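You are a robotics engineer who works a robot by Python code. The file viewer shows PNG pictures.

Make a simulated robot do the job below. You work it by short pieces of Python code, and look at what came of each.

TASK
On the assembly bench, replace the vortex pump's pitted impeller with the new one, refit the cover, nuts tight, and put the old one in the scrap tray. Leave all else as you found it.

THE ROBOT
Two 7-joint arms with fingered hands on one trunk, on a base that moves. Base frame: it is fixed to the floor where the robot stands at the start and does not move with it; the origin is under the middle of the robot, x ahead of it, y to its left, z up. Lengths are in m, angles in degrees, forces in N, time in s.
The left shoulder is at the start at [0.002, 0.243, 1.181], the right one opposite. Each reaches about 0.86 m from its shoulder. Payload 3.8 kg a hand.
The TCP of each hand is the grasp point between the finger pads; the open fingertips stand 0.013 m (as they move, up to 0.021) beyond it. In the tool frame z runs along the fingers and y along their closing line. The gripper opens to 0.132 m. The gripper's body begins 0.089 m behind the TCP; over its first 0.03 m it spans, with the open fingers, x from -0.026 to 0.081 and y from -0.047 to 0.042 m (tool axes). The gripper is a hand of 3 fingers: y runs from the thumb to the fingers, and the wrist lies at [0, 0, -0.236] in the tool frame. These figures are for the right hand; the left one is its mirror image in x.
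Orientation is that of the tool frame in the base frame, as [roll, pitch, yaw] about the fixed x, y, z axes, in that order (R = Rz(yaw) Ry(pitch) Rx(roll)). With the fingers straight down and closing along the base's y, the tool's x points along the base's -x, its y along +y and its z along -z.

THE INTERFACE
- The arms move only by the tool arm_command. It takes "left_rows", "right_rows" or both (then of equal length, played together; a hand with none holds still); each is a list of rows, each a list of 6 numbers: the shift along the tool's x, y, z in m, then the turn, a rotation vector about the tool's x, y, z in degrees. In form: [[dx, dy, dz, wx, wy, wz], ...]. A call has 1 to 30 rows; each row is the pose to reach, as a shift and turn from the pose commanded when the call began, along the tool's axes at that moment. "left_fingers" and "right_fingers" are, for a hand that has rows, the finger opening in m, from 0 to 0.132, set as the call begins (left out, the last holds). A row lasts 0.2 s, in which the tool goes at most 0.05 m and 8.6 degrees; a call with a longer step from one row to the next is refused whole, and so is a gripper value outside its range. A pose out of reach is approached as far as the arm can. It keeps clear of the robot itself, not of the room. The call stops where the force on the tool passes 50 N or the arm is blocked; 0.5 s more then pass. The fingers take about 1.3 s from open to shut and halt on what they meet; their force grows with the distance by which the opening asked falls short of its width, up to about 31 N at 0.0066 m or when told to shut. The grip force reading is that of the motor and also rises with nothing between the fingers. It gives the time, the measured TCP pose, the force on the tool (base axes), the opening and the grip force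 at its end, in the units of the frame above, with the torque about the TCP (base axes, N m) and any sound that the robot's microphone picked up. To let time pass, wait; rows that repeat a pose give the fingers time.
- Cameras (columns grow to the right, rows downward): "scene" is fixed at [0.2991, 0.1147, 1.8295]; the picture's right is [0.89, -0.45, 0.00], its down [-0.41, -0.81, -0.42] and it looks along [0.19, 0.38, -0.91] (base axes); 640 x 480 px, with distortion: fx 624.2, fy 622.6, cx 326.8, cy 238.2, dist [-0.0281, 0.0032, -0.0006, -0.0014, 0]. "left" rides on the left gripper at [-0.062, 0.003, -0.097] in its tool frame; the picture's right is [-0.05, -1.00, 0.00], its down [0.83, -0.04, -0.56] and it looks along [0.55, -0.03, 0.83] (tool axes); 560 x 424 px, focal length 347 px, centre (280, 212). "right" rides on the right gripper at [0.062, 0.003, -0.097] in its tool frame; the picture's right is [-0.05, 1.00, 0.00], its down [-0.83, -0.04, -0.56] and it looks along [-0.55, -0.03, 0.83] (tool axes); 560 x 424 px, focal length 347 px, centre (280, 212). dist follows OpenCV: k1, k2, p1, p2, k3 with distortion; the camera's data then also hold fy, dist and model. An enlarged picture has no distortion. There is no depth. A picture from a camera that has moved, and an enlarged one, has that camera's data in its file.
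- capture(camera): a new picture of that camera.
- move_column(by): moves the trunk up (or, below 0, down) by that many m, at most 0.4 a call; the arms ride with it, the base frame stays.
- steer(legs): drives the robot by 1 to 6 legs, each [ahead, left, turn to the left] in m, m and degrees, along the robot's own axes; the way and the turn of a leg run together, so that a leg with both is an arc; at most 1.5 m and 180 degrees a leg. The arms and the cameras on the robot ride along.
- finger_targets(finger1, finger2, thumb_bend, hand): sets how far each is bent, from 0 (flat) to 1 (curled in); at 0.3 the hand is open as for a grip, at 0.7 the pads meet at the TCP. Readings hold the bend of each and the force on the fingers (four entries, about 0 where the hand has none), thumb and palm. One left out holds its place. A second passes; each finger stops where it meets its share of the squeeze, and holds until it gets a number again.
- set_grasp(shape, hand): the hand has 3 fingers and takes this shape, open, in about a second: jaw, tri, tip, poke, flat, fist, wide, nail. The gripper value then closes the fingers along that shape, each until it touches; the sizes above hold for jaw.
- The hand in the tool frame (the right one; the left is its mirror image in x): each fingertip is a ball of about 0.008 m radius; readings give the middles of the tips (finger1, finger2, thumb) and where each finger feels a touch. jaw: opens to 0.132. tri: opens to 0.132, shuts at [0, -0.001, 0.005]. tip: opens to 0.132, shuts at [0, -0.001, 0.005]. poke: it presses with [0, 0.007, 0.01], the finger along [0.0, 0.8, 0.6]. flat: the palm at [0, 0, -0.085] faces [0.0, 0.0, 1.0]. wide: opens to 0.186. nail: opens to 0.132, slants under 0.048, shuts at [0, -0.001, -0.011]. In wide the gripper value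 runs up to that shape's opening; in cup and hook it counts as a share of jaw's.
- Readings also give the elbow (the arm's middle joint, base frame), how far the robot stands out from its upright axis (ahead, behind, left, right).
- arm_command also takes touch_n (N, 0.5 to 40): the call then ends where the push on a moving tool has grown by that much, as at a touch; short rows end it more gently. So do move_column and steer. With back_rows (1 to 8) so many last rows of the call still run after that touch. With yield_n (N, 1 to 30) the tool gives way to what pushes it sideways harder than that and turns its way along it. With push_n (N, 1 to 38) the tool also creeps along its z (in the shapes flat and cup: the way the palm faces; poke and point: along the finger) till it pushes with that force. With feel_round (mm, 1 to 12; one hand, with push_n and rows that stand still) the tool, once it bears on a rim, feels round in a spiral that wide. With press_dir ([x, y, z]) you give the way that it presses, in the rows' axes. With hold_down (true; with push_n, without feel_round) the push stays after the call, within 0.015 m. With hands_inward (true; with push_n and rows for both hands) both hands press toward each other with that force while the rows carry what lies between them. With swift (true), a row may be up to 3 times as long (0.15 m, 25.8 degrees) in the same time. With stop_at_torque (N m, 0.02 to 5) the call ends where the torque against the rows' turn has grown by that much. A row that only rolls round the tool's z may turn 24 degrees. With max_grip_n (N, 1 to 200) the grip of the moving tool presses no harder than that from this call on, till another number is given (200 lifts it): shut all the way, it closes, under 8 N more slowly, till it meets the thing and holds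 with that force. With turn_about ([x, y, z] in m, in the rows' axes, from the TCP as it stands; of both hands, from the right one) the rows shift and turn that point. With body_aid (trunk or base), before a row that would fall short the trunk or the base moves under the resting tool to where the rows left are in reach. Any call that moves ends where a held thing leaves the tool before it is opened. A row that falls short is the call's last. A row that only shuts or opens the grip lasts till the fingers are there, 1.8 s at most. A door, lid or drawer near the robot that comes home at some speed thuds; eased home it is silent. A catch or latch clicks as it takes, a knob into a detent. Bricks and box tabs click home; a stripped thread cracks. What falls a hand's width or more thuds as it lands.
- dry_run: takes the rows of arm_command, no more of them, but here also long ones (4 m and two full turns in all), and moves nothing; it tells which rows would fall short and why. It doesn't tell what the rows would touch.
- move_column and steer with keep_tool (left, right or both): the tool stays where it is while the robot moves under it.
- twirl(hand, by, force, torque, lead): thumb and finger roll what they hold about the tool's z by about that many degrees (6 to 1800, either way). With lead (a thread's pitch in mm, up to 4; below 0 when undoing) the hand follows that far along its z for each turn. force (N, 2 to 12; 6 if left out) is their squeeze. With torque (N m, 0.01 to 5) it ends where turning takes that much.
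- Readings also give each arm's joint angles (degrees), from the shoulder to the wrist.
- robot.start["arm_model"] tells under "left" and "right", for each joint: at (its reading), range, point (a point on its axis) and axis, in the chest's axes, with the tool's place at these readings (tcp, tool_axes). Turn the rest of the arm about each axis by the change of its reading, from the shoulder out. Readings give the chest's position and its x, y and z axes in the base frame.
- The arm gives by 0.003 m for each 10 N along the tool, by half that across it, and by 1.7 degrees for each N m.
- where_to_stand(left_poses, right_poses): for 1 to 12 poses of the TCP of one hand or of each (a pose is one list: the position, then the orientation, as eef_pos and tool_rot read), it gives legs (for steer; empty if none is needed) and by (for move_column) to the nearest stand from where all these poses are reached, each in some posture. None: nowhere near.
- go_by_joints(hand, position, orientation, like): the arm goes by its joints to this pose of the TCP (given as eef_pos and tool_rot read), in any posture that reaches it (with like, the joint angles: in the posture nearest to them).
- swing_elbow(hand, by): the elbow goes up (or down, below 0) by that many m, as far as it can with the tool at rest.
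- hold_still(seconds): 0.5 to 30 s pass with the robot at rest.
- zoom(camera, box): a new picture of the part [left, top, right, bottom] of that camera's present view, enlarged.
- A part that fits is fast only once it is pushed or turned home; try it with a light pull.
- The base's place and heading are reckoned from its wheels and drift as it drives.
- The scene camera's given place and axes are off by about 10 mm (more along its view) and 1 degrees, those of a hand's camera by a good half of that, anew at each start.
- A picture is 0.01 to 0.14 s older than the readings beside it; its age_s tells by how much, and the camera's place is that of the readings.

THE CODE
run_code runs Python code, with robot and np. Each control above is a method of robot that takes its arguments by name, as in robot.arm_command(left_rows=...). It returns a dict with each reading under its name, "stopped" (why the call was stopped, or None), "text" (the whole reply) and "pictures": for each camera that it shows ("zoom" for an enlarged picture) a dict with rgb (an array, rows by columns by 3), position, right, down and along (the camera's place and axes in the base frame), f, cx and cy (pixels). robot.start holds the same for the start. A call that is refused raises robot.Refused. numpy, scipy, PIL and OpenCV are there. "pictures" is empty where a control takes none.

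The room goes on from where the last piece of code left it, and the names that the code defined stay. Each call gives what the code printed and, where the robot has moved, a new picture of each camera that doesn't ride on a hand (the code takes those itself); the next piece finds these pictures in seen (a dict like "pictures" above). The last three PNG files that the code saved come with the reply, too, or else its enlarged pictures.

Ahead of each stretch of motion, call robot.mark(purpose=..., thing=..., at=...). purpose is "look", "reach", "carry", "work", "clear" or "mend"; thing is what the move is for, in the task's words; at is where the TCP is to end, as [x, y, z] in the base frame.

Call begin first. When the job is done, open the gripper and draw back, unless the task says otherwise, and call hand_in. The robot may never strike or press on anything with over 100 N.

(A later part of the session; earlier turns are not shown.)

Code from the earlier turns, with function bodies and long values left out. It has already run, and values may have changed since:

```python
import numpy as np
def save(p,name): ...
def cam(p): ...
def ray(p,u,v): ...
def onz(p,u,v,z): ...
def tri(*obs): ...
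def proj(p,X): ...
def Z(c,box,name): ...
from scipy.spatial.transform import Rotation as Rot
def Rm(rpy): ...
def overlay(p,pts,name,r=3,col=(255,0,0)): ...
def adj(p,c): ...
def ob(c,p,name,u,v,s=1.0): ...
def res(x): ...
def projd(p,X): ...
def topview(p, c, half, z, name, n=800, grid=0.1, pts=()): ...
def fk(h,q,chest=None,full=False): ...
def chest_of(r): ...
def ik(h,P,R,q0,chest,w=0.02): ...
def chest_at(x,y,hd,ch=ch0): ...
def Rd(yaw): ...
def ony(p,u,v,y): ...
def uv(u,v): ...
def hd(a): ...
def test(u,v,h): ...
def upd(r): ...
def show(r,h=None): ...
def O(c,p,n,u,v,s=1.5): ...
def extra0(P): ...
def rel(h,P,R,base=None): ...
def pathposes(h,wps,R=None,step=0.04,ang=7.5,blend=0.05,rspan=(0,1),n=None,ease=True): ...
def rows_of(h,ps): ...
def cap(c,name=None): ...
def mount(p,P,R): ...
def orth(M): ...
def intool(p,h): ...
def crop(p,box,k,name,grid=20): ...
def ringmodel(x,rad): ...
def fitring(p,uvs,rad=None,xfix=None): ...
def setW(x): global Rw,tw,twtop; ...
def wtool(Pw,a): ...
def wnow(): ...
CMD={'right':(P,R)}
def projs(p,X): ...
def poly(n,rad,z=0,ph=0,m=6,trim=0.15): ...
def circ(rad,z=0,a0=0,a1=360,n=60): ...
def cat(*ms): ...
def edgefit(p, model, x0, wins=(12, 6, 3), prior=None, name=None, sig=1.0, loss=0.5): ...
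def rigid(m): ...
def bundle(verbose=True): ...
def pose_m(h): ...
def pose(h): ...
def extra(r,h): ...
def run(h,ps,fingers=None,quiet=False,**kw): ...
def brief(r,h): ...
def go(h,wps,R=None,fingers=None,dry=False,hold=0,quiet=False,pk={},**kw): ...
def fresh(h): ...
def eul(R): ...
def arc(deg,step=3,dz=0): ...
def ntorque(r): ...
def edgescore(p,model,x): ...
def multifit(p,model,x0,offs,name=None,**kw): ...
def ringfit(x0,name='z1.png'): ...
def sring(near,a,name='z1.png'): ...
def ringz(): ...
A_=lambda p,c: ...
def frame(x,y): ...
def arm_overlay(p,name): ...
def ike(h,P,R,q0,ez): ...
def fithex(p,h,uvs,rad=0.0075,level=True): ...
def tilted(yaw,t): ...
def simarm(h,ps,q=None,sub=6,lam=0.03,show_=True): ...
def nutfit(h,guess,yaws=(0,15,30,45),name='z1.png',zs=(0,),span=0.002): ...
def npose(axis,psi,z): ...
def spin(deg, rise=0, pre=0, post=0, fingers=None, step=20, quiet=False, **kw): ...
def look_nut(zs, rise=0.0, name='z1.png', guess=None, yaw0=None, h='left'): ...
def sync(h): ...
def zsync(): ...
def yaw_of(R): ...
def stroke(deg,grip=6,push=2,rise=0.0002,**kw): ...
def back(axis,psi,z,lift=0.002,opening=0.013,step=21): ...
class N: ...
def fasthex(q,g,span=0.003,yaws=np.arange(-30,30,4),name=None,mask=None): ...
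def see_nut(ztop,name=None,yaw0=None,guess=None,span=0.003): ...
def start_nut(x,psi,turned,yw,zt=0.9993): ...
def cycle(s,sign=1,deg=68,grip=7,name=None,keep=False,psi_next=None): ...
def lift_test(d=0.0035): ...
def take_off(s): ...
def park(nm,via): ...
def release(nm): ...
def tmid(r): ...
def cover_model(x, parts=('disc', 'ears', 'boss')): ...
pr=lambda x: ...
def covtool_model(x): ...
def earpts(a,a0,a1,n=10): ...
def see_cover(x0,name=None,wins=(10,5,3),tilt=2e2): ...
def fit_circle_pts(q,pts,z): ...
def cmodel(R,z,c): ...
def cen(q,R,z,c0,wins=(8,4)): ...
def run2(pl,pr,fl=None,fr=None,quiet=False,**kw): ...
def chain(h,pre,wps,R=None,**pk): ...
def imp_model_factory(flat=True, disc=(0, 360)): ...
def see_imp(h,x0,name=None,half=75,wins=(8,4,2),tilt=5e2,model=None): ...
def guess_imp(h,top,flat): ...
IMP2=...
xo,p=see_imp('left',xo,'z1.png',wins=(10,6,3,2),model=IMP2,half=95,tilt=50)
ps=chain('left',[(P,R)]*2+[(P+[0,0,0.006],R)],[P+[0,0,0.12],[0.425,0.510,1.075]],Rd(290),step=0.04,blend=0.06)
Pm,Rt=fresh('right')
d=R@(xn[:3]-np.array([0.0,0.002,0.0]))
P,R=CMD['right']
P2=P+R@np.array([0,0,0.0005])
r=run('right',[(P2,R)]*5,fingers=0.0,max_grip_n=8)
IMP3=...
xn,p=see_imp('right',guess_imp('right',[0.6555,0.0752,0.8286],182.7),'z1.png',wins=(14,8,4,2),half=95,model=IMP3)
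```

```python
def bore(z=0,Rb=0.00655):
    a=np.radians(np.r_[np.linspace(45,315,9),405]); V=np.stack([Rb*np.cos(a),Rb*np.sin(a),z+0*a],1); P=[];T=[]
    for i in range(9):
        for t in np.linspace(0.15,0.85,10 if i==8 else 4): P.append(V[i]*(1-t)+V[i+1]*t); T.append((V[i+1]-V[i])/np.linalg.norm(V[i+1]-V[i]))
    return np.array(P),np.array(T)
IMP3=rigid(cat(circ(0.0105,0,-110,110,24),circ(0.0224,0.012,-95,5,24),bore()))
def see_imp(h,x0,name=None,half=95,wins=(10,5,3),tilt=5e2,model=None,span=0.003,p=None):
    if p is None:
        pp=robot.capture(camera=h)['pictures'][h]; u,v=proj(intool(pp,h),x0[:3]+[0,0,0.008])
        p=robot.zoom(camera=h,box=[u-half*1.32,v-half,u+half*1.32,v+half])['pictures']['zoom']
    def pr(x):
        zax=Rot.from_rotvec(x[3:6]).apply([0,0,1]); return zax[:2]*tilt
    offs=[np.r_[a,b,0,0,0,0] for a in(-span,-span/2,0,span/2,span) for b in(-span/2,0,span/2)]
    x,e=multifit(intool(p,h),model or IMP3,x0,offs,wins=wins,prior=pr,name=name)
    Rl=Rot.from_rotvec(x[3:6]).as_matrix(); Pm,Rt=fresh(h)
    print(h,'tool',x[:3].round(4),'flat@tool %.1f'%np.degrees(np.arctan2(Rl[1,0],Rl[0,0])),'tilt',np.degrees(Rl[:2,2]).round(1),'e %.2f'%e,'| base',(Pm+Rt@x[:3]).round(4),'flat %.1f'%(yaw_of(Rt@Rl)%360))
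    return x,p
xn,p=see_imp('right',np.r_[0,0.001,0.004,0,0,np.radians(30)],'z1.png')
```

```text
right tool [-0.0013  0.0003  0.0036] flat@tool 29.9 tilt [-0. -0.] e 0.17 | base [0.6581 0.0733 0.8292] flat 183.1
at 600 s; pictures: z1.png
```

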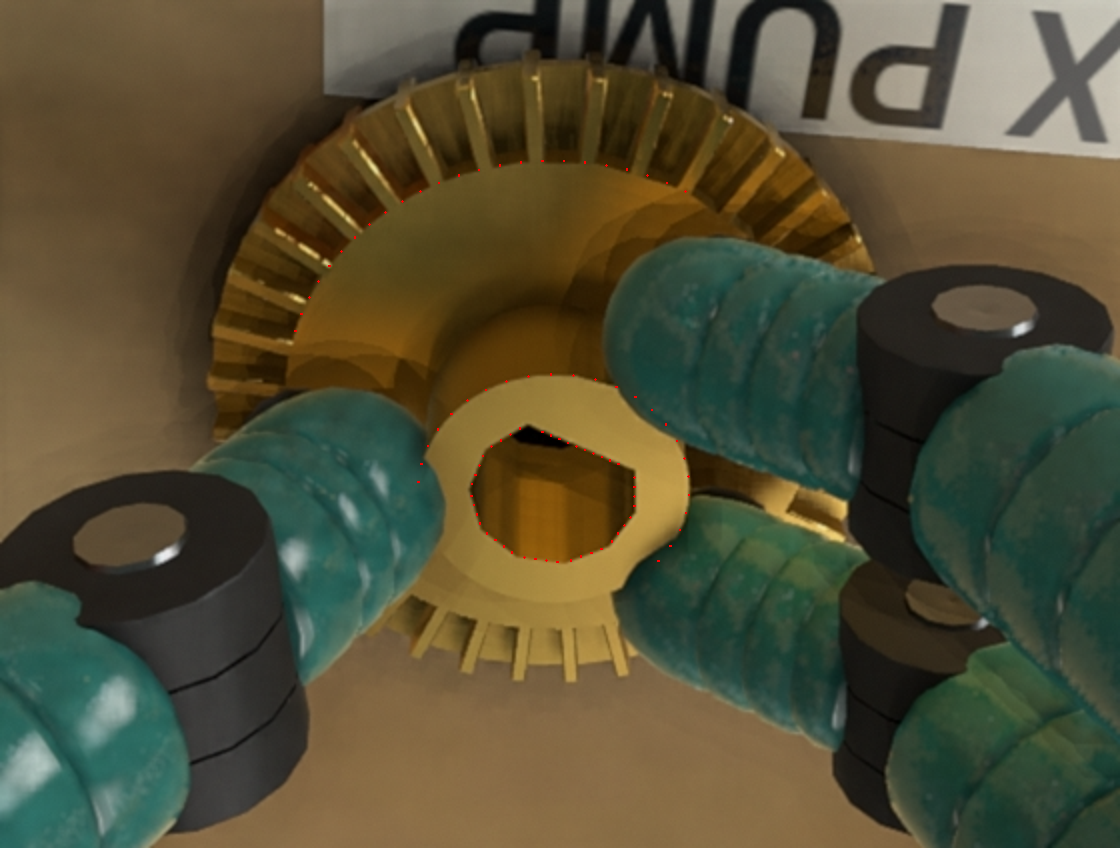

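```python
P,R=CMD['right']
robot.mark(purpose='carry',thing='new impeller',at=[0.5086,0.3573,1.005])
r=run('right',[(P+[0,0,0.004],R),(P+[0,0,0.012],R),(P+[0,0,0.022],R)]); print(r['right_fingertips'],r.get('right_touch'))
xn,p=see_imp('right',xn,'z1.png',tilt=50,span=0.001)
def flat_in_tool(x):
    Rl=Rot.from_rotvec(x[3:6]).as_matrix(); return np.degrees(np.arctan2(Rl[1,0],Rl[0,0]))
PC=np.array([0.5086,0.3573,0]); Rg=Rd(215.5+flat_in_tool(xn)); T0=PC+[0,0,1.036]-Rg@xn[:3]
ps=pathposes('right',[[0.64,0.11,0.99],[0.575,0.235,1.062],T0+[0,0,0.022],T0],Rg,step=0.035,blend=0.06,rspan=(0.05,0.85))
print(len(ps),robot.dry_run(right_rows=rows_of('right',ps))['text']); o=simarm('right',ps)
for p_,R_ in ps: print(p_,round(yaw_of(R_)%360))
```

```text
stopped: None | t 601.1
 pos [0.6564, 0.0716, 0.8541] rot [179.9, 0.0, -147.0] F [0.5, -0.3, -1.6] T [-0.03, -0.03, -0.03] w 0.014 gf 7.5 ff [3.4, 3.2, 0.0, 0.1, 6.2, 0.0] q [113.9, 45.6, -124.9, 108.2, 102.3, -43.8, -27.2]
[[0.0121, 0.0143, 0.0055], [-0.0127, 0.0135, 0.0049], [0.0003, -0.0144, 0.0021]] [[0.0073, 0.0088, 0.0053], [-0.0077, 0.0096, 0.0053], [-0.0004, -0.0089, 0.0045]]
right tool [-0.0012  0.0007  0.0037] flat@tool 29.5 tilt [-0.8 -0.9] e 0.21 | base [0.6571 0.0742 0.8504] flat 183.5
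15 every row is in reach
right fingertips at the last pose, as now bent (base frame): [[0.492, 0.35, 1.036], [0.502, 0.372, 1.036], [0.523, 0.349, 1.038]]
[ 115.   46. -124.  109.  104.  -45.  -28.] elbow [ 0.647 -0.142  1.31 ] err 0.0
[ 119.   47. -122.  110.  107.  -49.  -31.] elbow [ 0.64  -0.146  1.327] err 0.0
[ 121.   48. -119.  110.  111.  -52.  -35.] elbow [ 0.634 -0.15   1.342] err 0.0
[ 124.   49. -116.  109.  114.  -56.  -38.] elbow [ 0.627 -0.149  1.356] err 0.0
[ 126.   47. -113.  108.  117.  -59.  -41.] elbow [ 0.621 -0.141  1.366] err 0.0
[ 127.   45. -111.  105.  120.  -62.  -43.] elbow [ 0.615 -0.125  1.373] err 0.0
[ 128.   41. -108.  102.  122.  -64.  -45.] elbow [ 0.608 -0.104  1.377] err 0.0
[ 129.   37. -105.   98.  124.  -67.  -47.] elbow [ 0.6   -0.083  1.379] err 0.0
[ 130.   33. -103.   93.  126.  -69.  -49.] elbow [ 0.591 -0.059  1.379] err 0.0
[ 130.   28. -101.   88.  127.  -71.  -51.] elbow [ 0.58  -0.033  1.376] err 0.0
[ 131.   23. -100.   82.  127.  -73.  -54.] elbow [ 0.568 -0.006  1.369] err 0.0
[131.  17. -98.  75. 128. -75. -56.] elbow [0.553 0.021 1.359] err 0.0
[131.  11. -97.  68. 129. -76. -57.] elbow [0.534 0.048 1.347] err 0.0
[130.   7. -97.  64. 129. -76. -57.] elbow [0.526 0.061 1.336] err 0.0
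[129.   7. -98.  64. 128. -76. -57.] elbow [0.527 0.062 1.333] err 0.0
[0.6552 0.0762 0.8686] 213
[0.6512 0.085  0.9004] 215
[0.6472 0.0939 0.9322] 218
[0.6417 0.1056 0.9627] 221
[0.6328 0.1234 0.9893] 224
[0.6211 0.1463 1.0101] 227
[0.6076 0.1723 1.0259] 230
[0.5939 0.1987 1.0406] 233
[0.5793 0.2263 1.0521] 236
[0.564  0.2549 1.0592] 239
[0.5482 0.2839 1.0618] 242
[0.5322 0.3131 1.0617] 245
[0.5163 0.3421 1.0591] 245
[0.5087 0.3559 1.048 ] 245
[0.5087 0.3559 1.0397] 245
at 601 s; pictures: scene, z1.png
```

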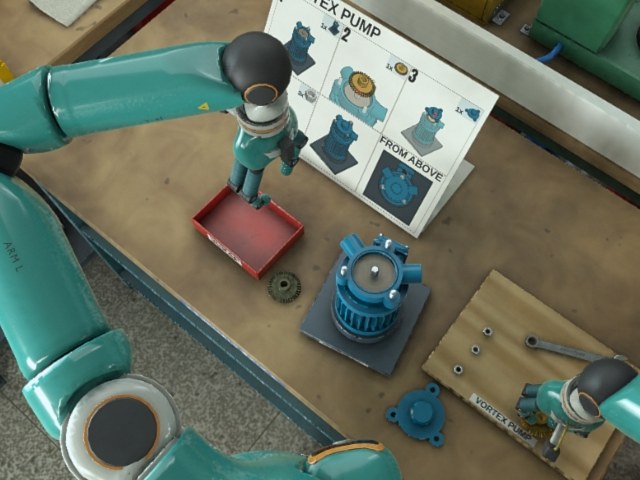

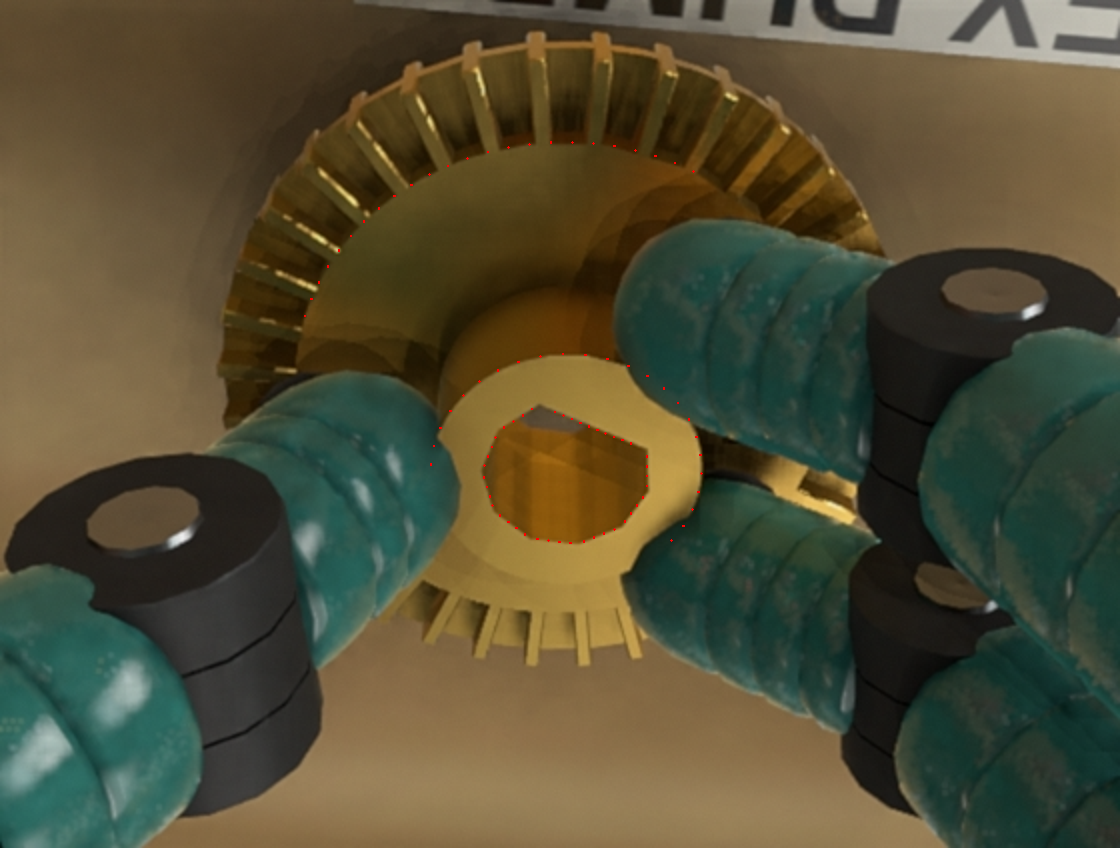

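```python
r=run('right',ps); print(r.get('right_touch'))
xn,p=see_imp('right',xn,None,tilt=50,span=0.001)
rc=Z('right',[120,20,460,277.4],'z1.png'); lc=Z('left',[225,270,375,384],'z2.png')
```

```text
stopped: None | t 604.5
 pos [0.5087, 0.3546, 1.0404] rot [179.9, 0.0, -114.9] F [-0.2, -0.7, -1.2] T [0.02, 0.01, 0.01] w 0.014 gf 7.8 ff [3.2, 3.3, 0.1, 0.1, 6.3, 0.0] q [128.9, 7.2, -97.5, 64.3, 127.7, -75.9, -56.8]
[[0.0064, 0.0099, 0.0055], [-0.0067, 0.0106, 0.0043], [-0.0002, -0.0086, 0.0036]]
right tool [-0.0014  0.0007  0.0038] flat@tool 29.4 tilt [-0.3 -0.8] e 0.05 | base [0.5078 0.358  1.0356] flat 215.8
at 604 s; pictures: scene, z1.png, z2.png
```

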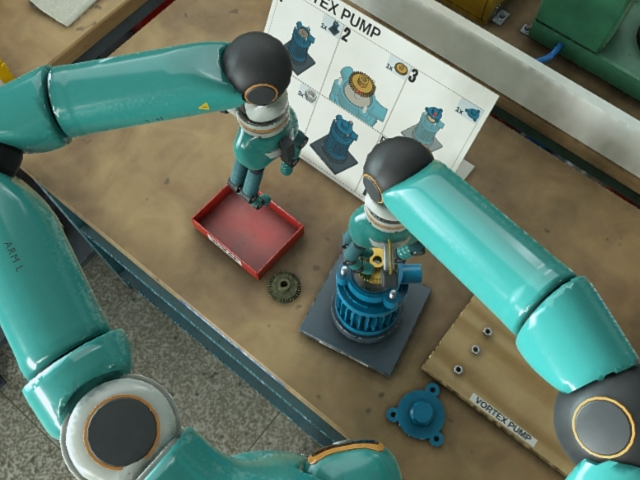

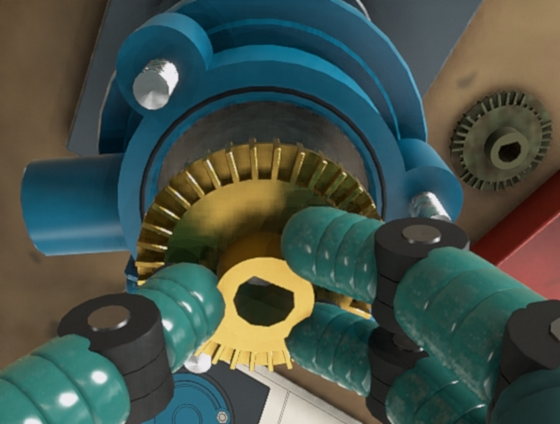

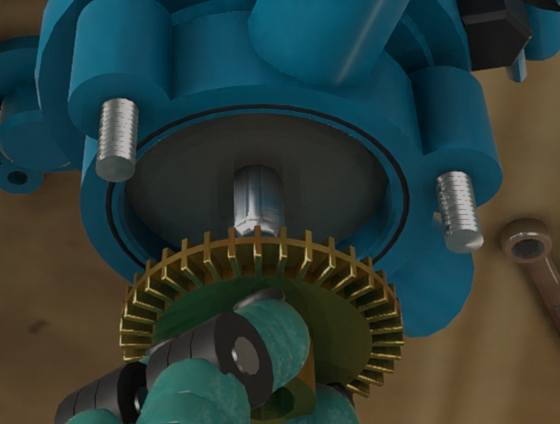

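```python
CAST=cat(circ(0.038,0,-10,65,20),circ(0.038,0,-95,-50,14),earpts(-30,-100,100,20),earpts(90,-110,-10,10))
CASM=rigid(CAST)
def see_casing(name=None,z=0.9895,p=None,model=None):
    if p is None: p=robot.zoom(camera='right',box=[120,20,460,277.4])['pictures']['zoom']
    Pm,Rt=fresh('right'); x0=np.r_[Rt.T@(PC+[0,0,z]-Pm),Rot.from_matrix(Rt.T@Rd(245.6)).as_rotvec()]
    dn=Rt.T@np.array([0,0,-1.])
    def pr(x): return (Rot.from_rotvec(x[3:6]).apply([0,0,1])-dn)[:2]*2e3
    offs=[np.r_[a,b,0,0,0,0] for a in(-0.0015,0,0.0015) for b in(-0.0015,0,0.0015)]
    x,e=multifit(intool(p,'right'),model or CASM,x0,offs,wins=(6,3),prior=pr,name=name)
    Rl=Rot.from_rotvec(x[3:6]).as_matrix()
    print('casing tool',x[:3].round(4),'yaw@tool %.1f e %.2f'%(flat_in_tool(x),e),'| base',(Pm+Rt@x[:3]).round(4),'%.1f'%(yaw_of(Rt@Rl)%360))
    return x
xcs=see_casing('z1.png')
Pm,Rt=fresh('right'); Rl=Rot.from_rotvec(xn[3:]).as_matrix(); bot=xn[:3]+Rl@[0,0,0.02]; print('offset (base)',Rt@(xcs[:3]-bot))
```

```text
casing tool [0.001  0.0008 0.0432] yaw@tool 1.9 e 0.21 | base [0.5067 0.3558 0.9962] 243.3
offset (base) [-0.0014 -0.0021 -0.0194]
at 604 s; pictures: z1.png
```

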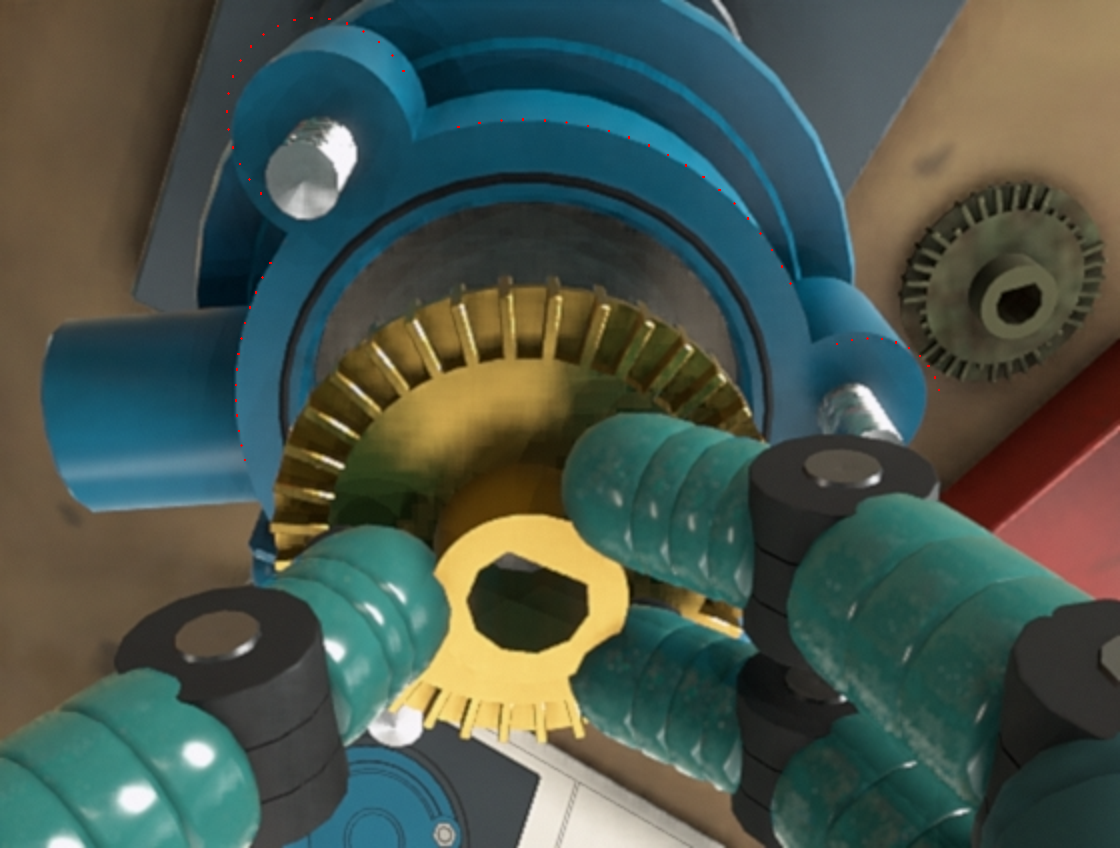

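```python
def cas_free(x):
    m=cat(circ(x[6],0,-10,65,20),circ(x[6],0,-95,-50,14),earpts(-30,-100,100,20),earpts(90,-110,-10,10),circ(x[7],0,-85,80,30))
    return rigid(m)(x[:6])
p=robot.zoom(camera='right',box=[120,20,460,277.4])['pictures']['zoom']
Pm,Rt=fresh('right'); dn=Rt.T@np.array([0,0,-1.]); x0=np.r_[Rt.T@(PC+[0,0,0.9895]-Pm),Rot.from_matrix(Rt.T@Rd(245.6)).as_rotvec(),0.040,0.034]
pr=lambda x:(Rot.from_rotvec(x[3:6]).apply([0,0,1])-dn)[:2]*2e3
x,e=multifit(intool(p,'right'),cas_free,x0,[np.r_[a,b,0,0,0,0,0,0] for a in(-0.001,0,0.001) for b in(-0.001,0,0.001)],wins=(5,3),prior=pr,name='z1.png'); print(x,e,Pm+Rt@x[:3],yaw_of(Rt@Rot.from_rotvec(x[3:6]).as_matrix())%360)
print('offset (base)',Rt@(x[:3]-bot))
```

```text
[-0.0018  0.0007  0.0489  0.001  -0.0002 -0.0085  0.0398  0.034 ] 0.09166816949261358 [0.5079 0.3584 0.9905] 245.66971070313662
offset (base) [-0.0001  0.0005 -0.0251]
at 604 s; pictures: z1.png
```

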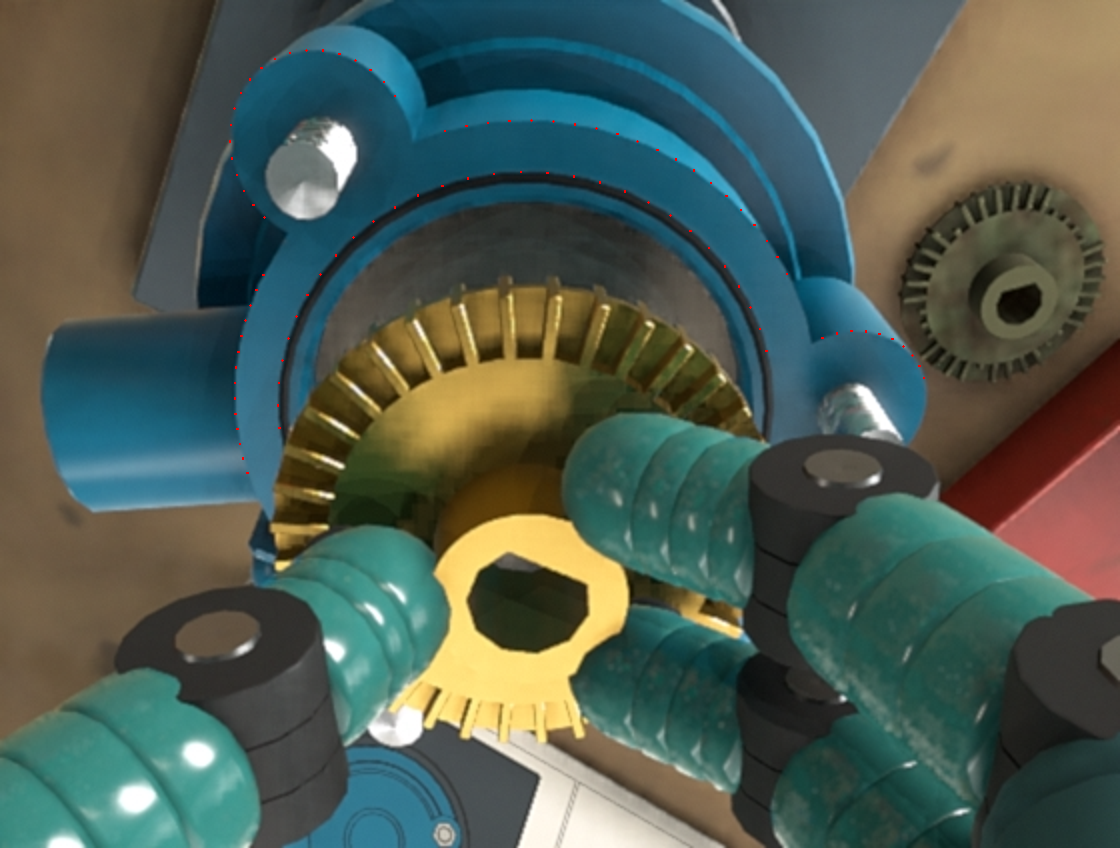

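```python
CAST=cat(circ(0.0398,0,-10,65,20),circ(0.0398,0,-95,-50,14),earpts(-30,-100,100,20),earpts(90,-110,-40,8),circ(0.034,0,-70,70,30)); CASM=rigid(CAST)
P,R=CMD['right']
robot.mark(purpose='work',thing='new impeller',at=[0.5086,0.3555,1.005])
r=go('right',[P+[-0.0001,0.0005,-0.0145]],R,pk=dict(step=0.005,ease=False),touch_n=3)
xn,p=see_imp('right',xn,None,tilt=50,span=0.001); xcs=see_casing('z1.png')
Pm,Rt=fresh('right'); Rl=Rot.from_rotvec(xn[3:]).as_matrix(); bot=xn[:3]+Rl@[0,0,0.02]; off=Rt@(xcs[:3]-bot); print('offset (base)',off)
lc=Z('left',[225,270,375,384],'z2.png')
```

```text
stopped: None | t 605.5
 pos [0.5101, 0.3567, 1.0254] rot [179.9, 0.0, -115.0] F [0.2, 0.6, -1.0] T [-0.03, 0.0, 0.01] w 0.014 gf 7.7 ff [3.3, 3.4, 0.0, 0.1, 6.2, 0.0] q [127.7, 6.6, -97.9, 64.5, 126.8, -74.8, -56.5]
right tool [-0.0014  0.0007  0.0038] flat@tool 29.1 tilt [-0.3 -0.8] e 0.05 | base [0.5094 0.3576 1.022 ] flat 216.0
casing tool [-0.0003  0.0017  0.0358] yaw@tool -0.5 e 0.05 | base [0.5079 0.357  0.99  ] 245.5
offset (base) [-0.0017 -0.0006 -0.012 ]
at 606 s; pictures: scene, z1.png, z2.png
```

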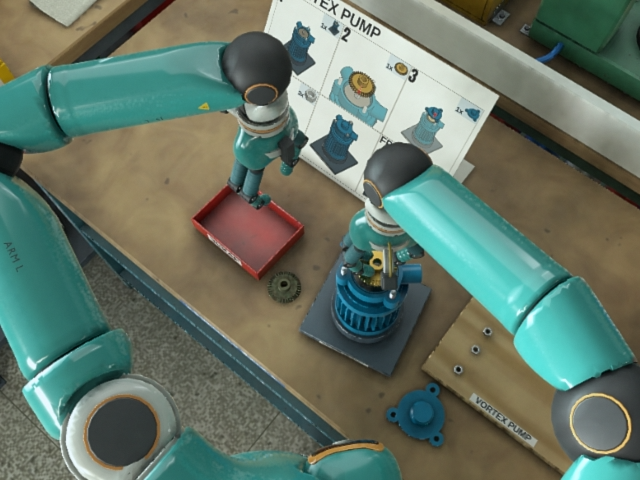

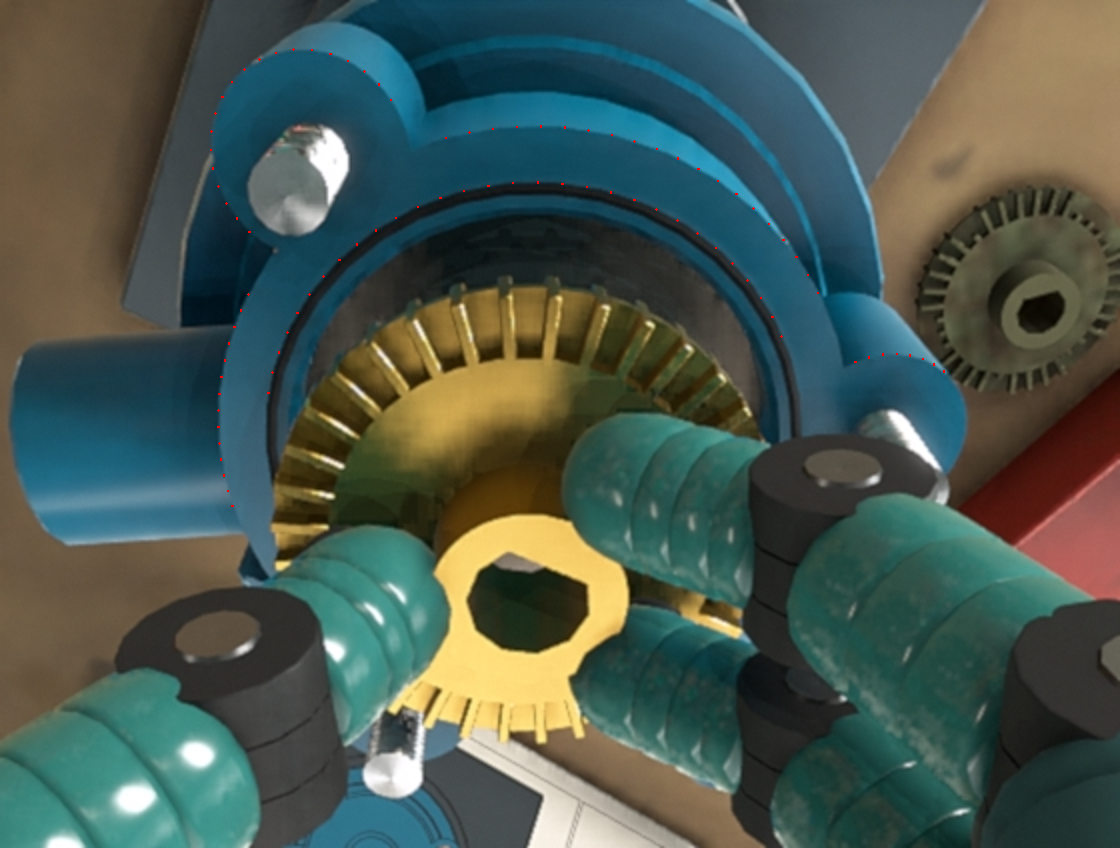

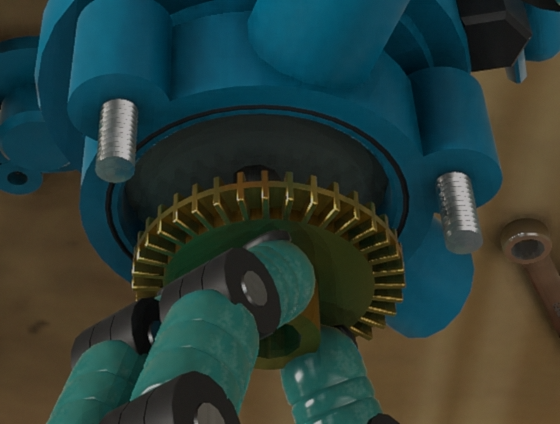

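```python
P,R=CMD['right']; o2=off*[1,1,0]*0.9; R2=Rot.from_euler('z',-0.4,degrees=True).as_matrix()@R
ps=[(P+o2+[0,0,-0.0005],R2)]+[(P+o2+[0,0,-z],R2) for z in np.arange(0.002,0.0261,0.003)]
r=run('right',ps,touch_n=6); print(r['right_fingertips'],r.get('right_touch'))
xn,p=see_imp('right',xn,None,tilt=50,span=0.001); xcs=see_casing('z1.png'); print('hub top over casing top',xcs[2]-xn[2], xcs[:2]-xn[:2])
lc=Z('left',[225,270,375,384],'z2.png')
```

```text
stopped: stopped in row 10 (right hand): the force on the tool changed by as much as was asked; the commanded pose now lies on the row's line, as far along as the tool got | t 608.2
 pos [0.5084, 0.3548, 1.0058] rot [180.0, -0.2, -115.4] F [-0.2, -0.2, 0.8] T [0.04, -0.02, -0.02] w 0.0141 gf 8.3 ff [3.9, 3.7, 0.0, 0.0, 6.8, 0.1] q [126.5, 5.8, -99.5, 65.7, 126.3, -72.2, -55.2]
[[0.0121, 0.0143, 0.0055], [-0.0126, 0.0127, 0.0056], [0.0003, -0.0144, 0.0021]] [[0.0079, 0.0093, 0.0045], [-0.0067, 0.0096, 0.0054], [0.0001, -0.0093, 0.0033]]
right tool [-0.0015  0.0002  0.0035] flat@tool 29.6 tilt [-0.1 -0.2] e 0.05 | base [0.5078 0.3557 1.0016] flat 215.1
casing tool [-0.002  -0.0004  0.0148] yaw@tool -0.9 e 0.09 | base [0.5086 0.3559 0.9904] 245.5
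hub top over casing top 0.011218086322025034 [-0.0005 -0.0006]
at 608 s; pictures: scene, z1.png, z2.png
```

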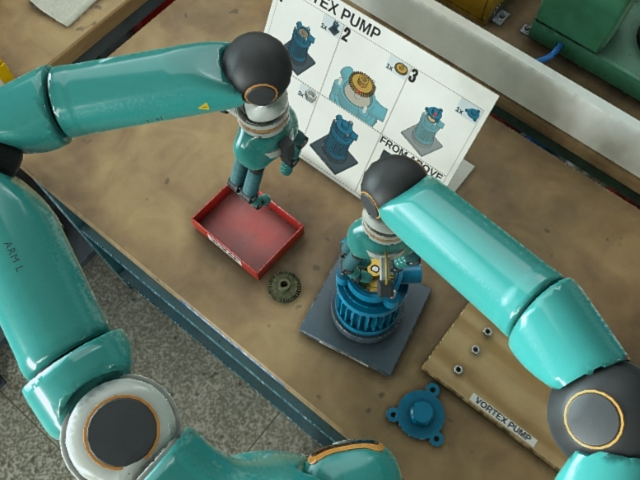

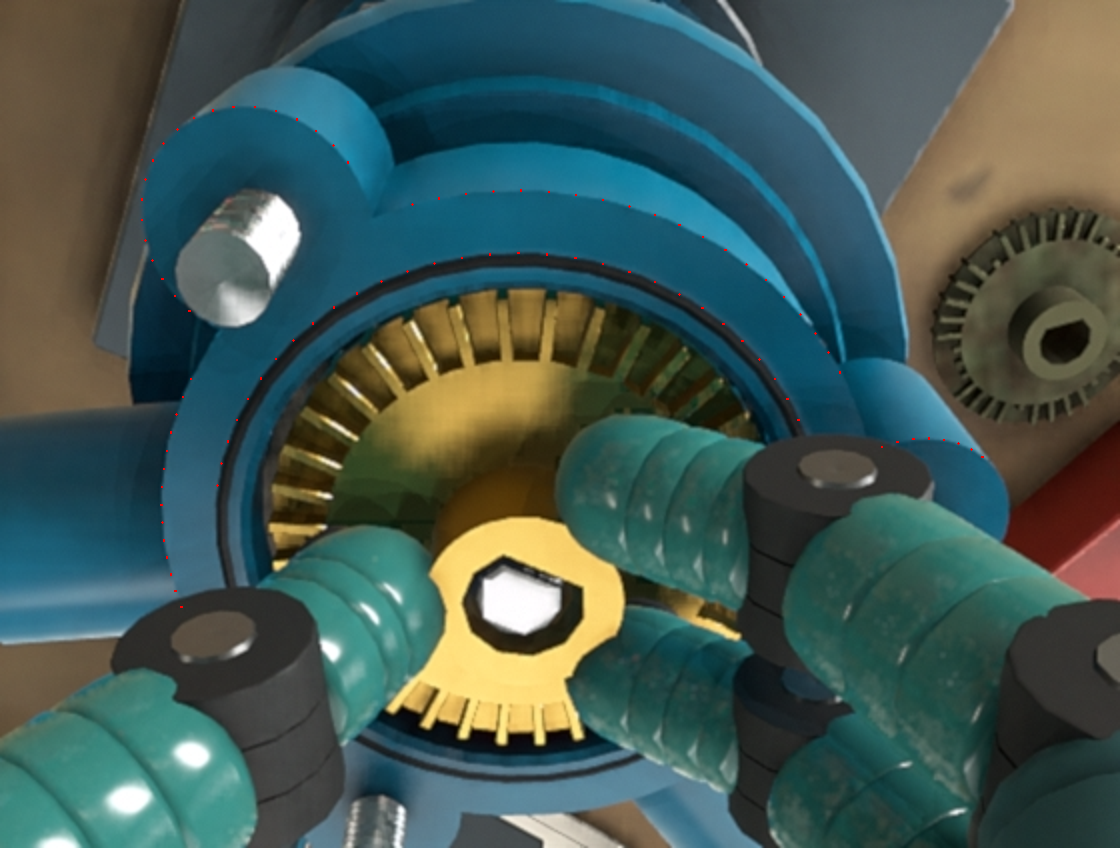

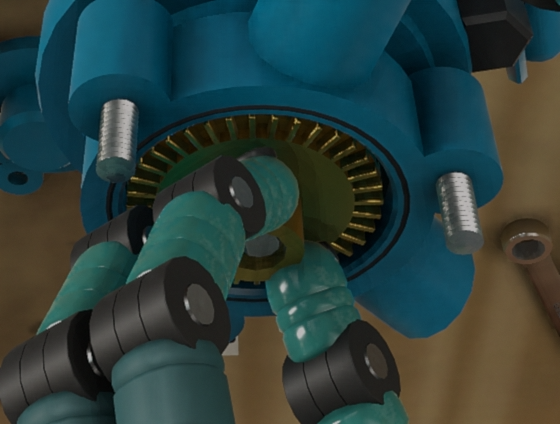

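```python
P,R=CMD['right']
robot.mark(purpose='clear',thing='new impeller',at=list(map(float,P+[0,0,0.045])))
r=run('right',[(P,R)]*2+[(P+[0,0,z],R) for z in(0.004,0.016,0.034,0.045)],fingers=0.034)
IMP4=rigid(cat(circ(0.0105,0,0,360,30),circ(0.0224,0.012,-130,20,30),bore()))
xn,p=see_imp('right',guess_imp('right',[0.508,0.357,1.0016],215.3),'z1.png',model=IMP4,span=0.002); xcs=see_casing(None); print('hub top over casing top',xcs[2]-xn[2], xcs[:2]-xn[:2])
new_s=Z('scene',[350,250,400,287.5],'z2.png'); lc=Z('left',[245,290,340,362],'z3.png')
```

```text
stopped: None | t 610.7
 pos [0.5071, 0.3552, 1.0501] rot [180.0, -0.2, -115.4] F [0.9, 0.2, -0.3] T [-0.03, 0.03, 0.02] w 0.0348 gf 0.1 ff [0.0, 0.0, 0.0, 0.1, 0.0, 0.1] q [129.1, 7.5, -95.9, 63.9, 127.2, -77.5, -56.0]
right tool [-0.0016 -0.0001  0.0478] flat@tool 33.4 tilt [ 0. -0.] e 0.13 | base [0.5074 0.3577 1.0008] flat 211.2
casing tool [-0.0022 -0.0006  0.0591] yaw@tool -1.0 e 0.03 | base [0.5081 0.358  0.9895] 245.5
hub top over casing top 0.01129906893284393 [-0.0006 -0.0005]
at 611 s; pictures: scene, z1.png, z2.png, z3.png
```

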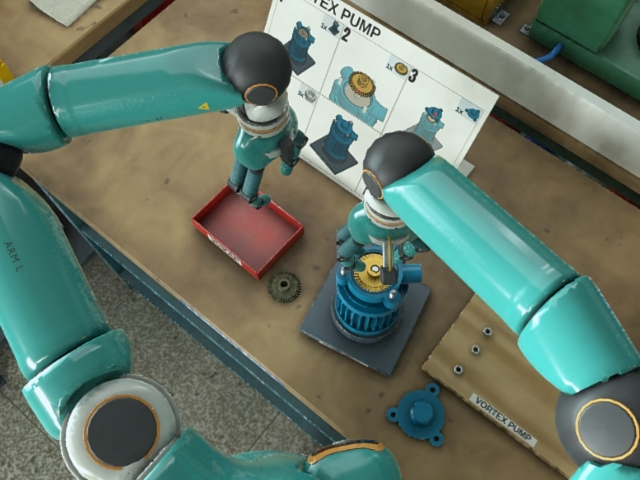

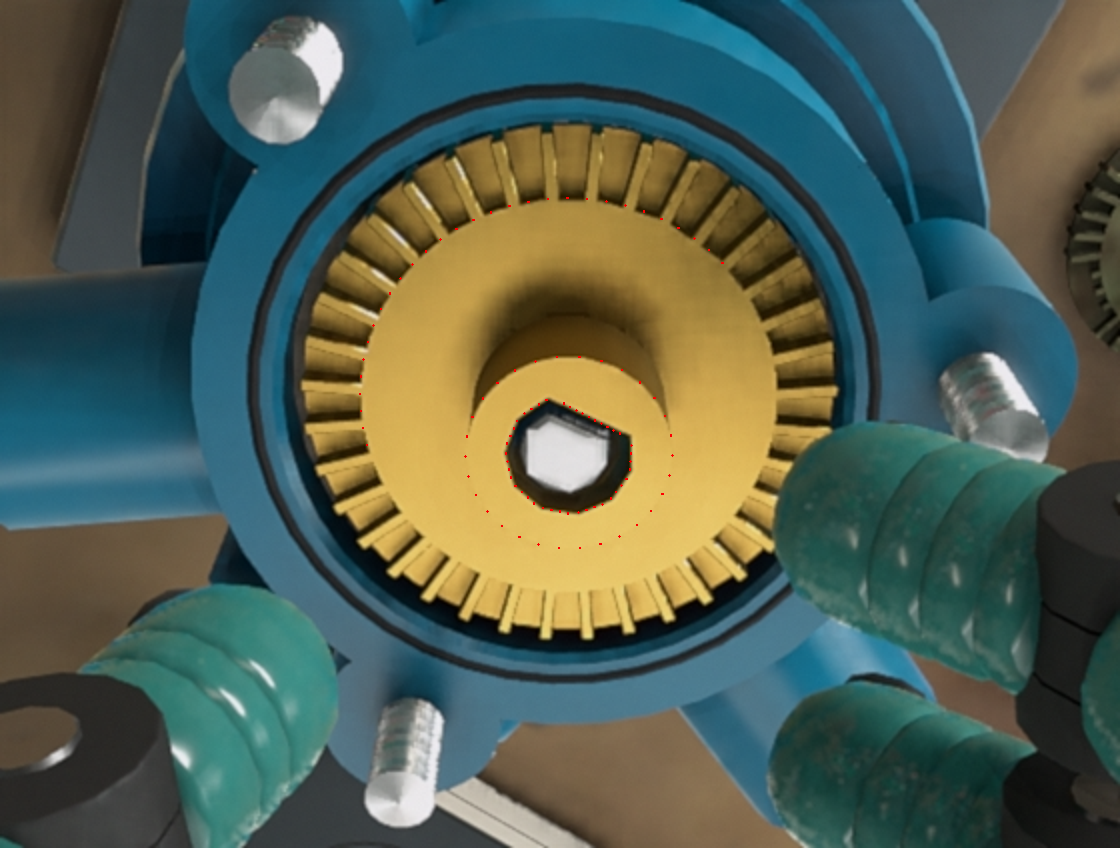

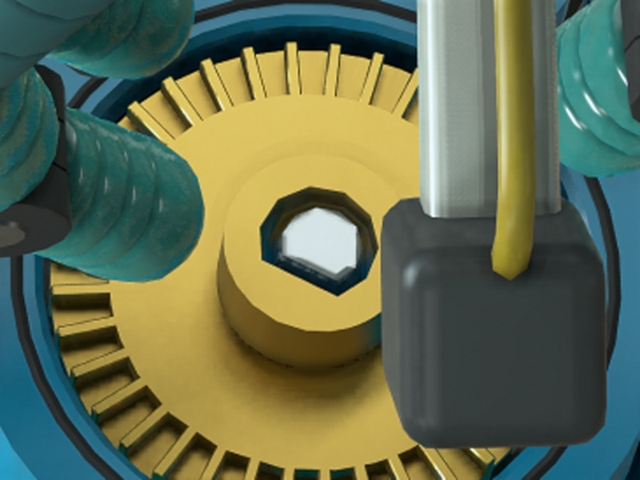

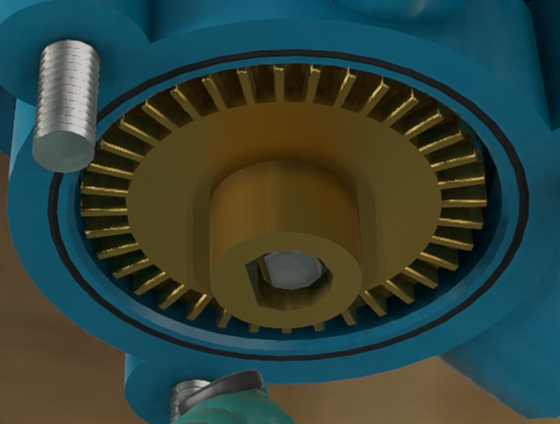

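```python
robot.mark(purpose='reach',thing='cover',at=[0.504,0.165,0.821])
r=go('right',[[0.505,0.19,1.05],[0.5035,0.1655,0.905],[0.5035,0.1655,0.852]],Rd(244.2),fingers=0.052,pk=dict(step=0.038,blend=0.07))
Pm,Rt=fresh('right'); g=np.r_[Rt.T@(np.array([0.5037,0.1662,0.8040])-Pm),0,0,0]
def see_cover(x0,name=None,wins=(8,4,2),tilt=2e2,span=0.002):
    p=robot.zoom(camera='right',box=[120,20,460,277.4])['pictures']['zoom']
    offs=[np.r_[a,b,0,0,0,0] for a in(-span,0,span) for b in(-span,0,span)]
    x,e=multifit(intool(p,'right'),covtool_model,x0,offs,wins=wins,prior=lambda x:np.array([x[3]*tilt,x[4]*tilt]),name=name)
    Pm,Rt=fresh('right'); Rl=Rot.from_rotvec(x[3:6]).as_matrix()
    print('cover tool',x[:3].round(4),np.degrees(x[3:]).round(1),'e %.2f'%e,'| base',(Pm+Rt@x[:3]).round(4),'%.1f'%(yaw_of(Rt@Rl)%360)); return x
xv=see_cover(g,'z1.png')
```

```text
stopped: None | t 613.4
 pos [0.5052, 0.1638, 0.8521] rot [180.0, -0.1, -115.9] F [0.1, 0.2, 0.7] T [0.03, -0.01, -0.02] w 0.052 gf 0.1 ff [0.1, 0.0, 0.0, 0.0, 0.1, 0.0] q [119.4, 22.9, -117.8, 113.4, 97.4, -42.5, -26.3]
cover tool [-0.0001  0.002   0.0471] [ 0.1 -0.3  0.3] e 0.19 | base [0.5022 0.1654 0.8045] 243.9
at 613 s; pictures: scene, z1.png
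```

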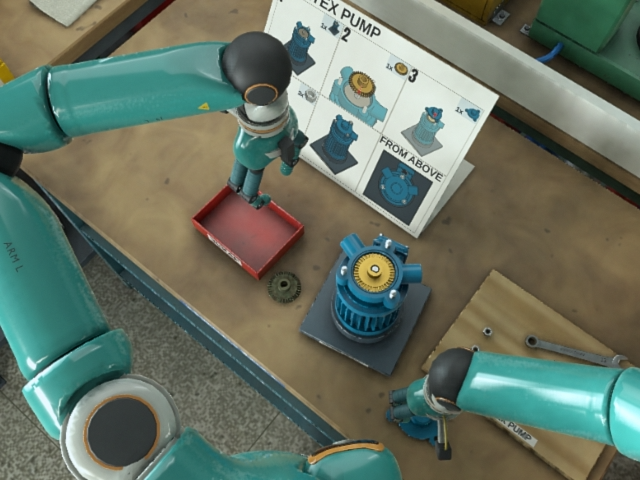

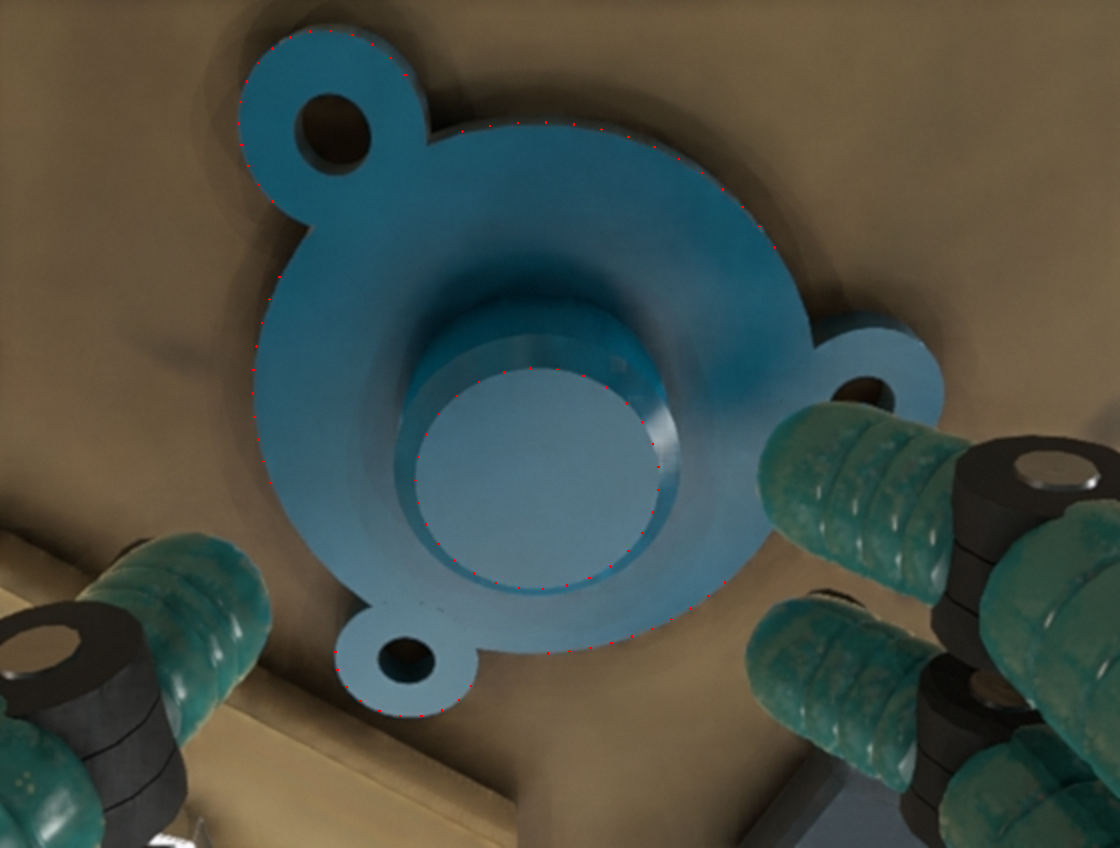

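```python
P,R=CMD['right']; d=R@(xv[:3]-np.array([0.0,0.0015,0.0165]))
r=go('right',[P+d],R,pk=dict(step=0.012)); P,R=CMD['right']
r=run('right',[(P,R)]*5,fingers=0.0,max_grip_n=13); print(r['right_fingertips'],r.get('right_touch'))
robot.mark(purpose='carry',thing='cover',at=[0.5095,0.356,1.015])
r=run('right',[(P+[0,0,z],R) for z in(0.004,0.013,0.025)]); print(r.get('right_touch'))
xv=see_cover(np.r_[0,0.0015,0.0178,0,0,0],'z1.png',span=0.001,tilt=50)
```

```text
stopped: None | t 614.6
 pos [0.5035, 0.1645, 0.8209] rot [179.9, -0.1, -115.9] F [-0.5, 0.9, 0.7] T [-0.02, 0.0, 0.0] w 0.052 gf 0.2 ff [0.0, 0.0, 0.1, 0.0, 0.0, 0.0] q [116.4, 19.9, -120.3, 111.0, 93.8, -40.2, -24.2]
stopped: None | t 616.4
 pos [0.5031, 0.1647, 0.8204] rot [179.9, -0.1, -115.9] F [-1.7, 0.5, 0.8] T [-0.01, 0.03, 0.0] w 0.0326 gf 13.1 ff [5.9, 4.3, 0.0, 0.0, 8.6, 0.0] q [116.4, 19.8, -120.3, 111.0, 93.7, -40.1, -24.1]
  > right_mean force [-0.4, 0.34, 0.93]
[[0.0117, 0.0232, 0.0051], [-0.0127, 0.0203, 0.0034], [-0.0004, -0.0231, 0.0027]] [[0.0099, 0.0183, 0.0061], [-0.0082, 0.0162, 0.0036], [-0.0012, -0.0162, 0.0027]]
stopped: None | t 617.5
 pos [0.5034, 0.1639, 0.8458] rot [-179.9, 0.0, -115.8] F [0.2, -0.4, -1.9] T [-0.01, -0.03, 0.01] w 0.0314 gf 13.2 ff [5.1, 4.5, 0.1, 0.0, 9.5, 0.0] q [119.5, 21.9, -118.6, 113.1, 96.9, -41.5, -25.6]
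[[0.0085, 0.0166, 0.0049], [-0.0096, 0.0144, 0.0042], [0.0003, -0.0173, 0.0033]]
cover tool [-0.0005 -0.0007  0.0166] [-0.6 -0.9  0. ] e 0.24 | base [0.5033 0.1651 0.8285] 244.2
at 617 s; pictures: scene, z1.png
```

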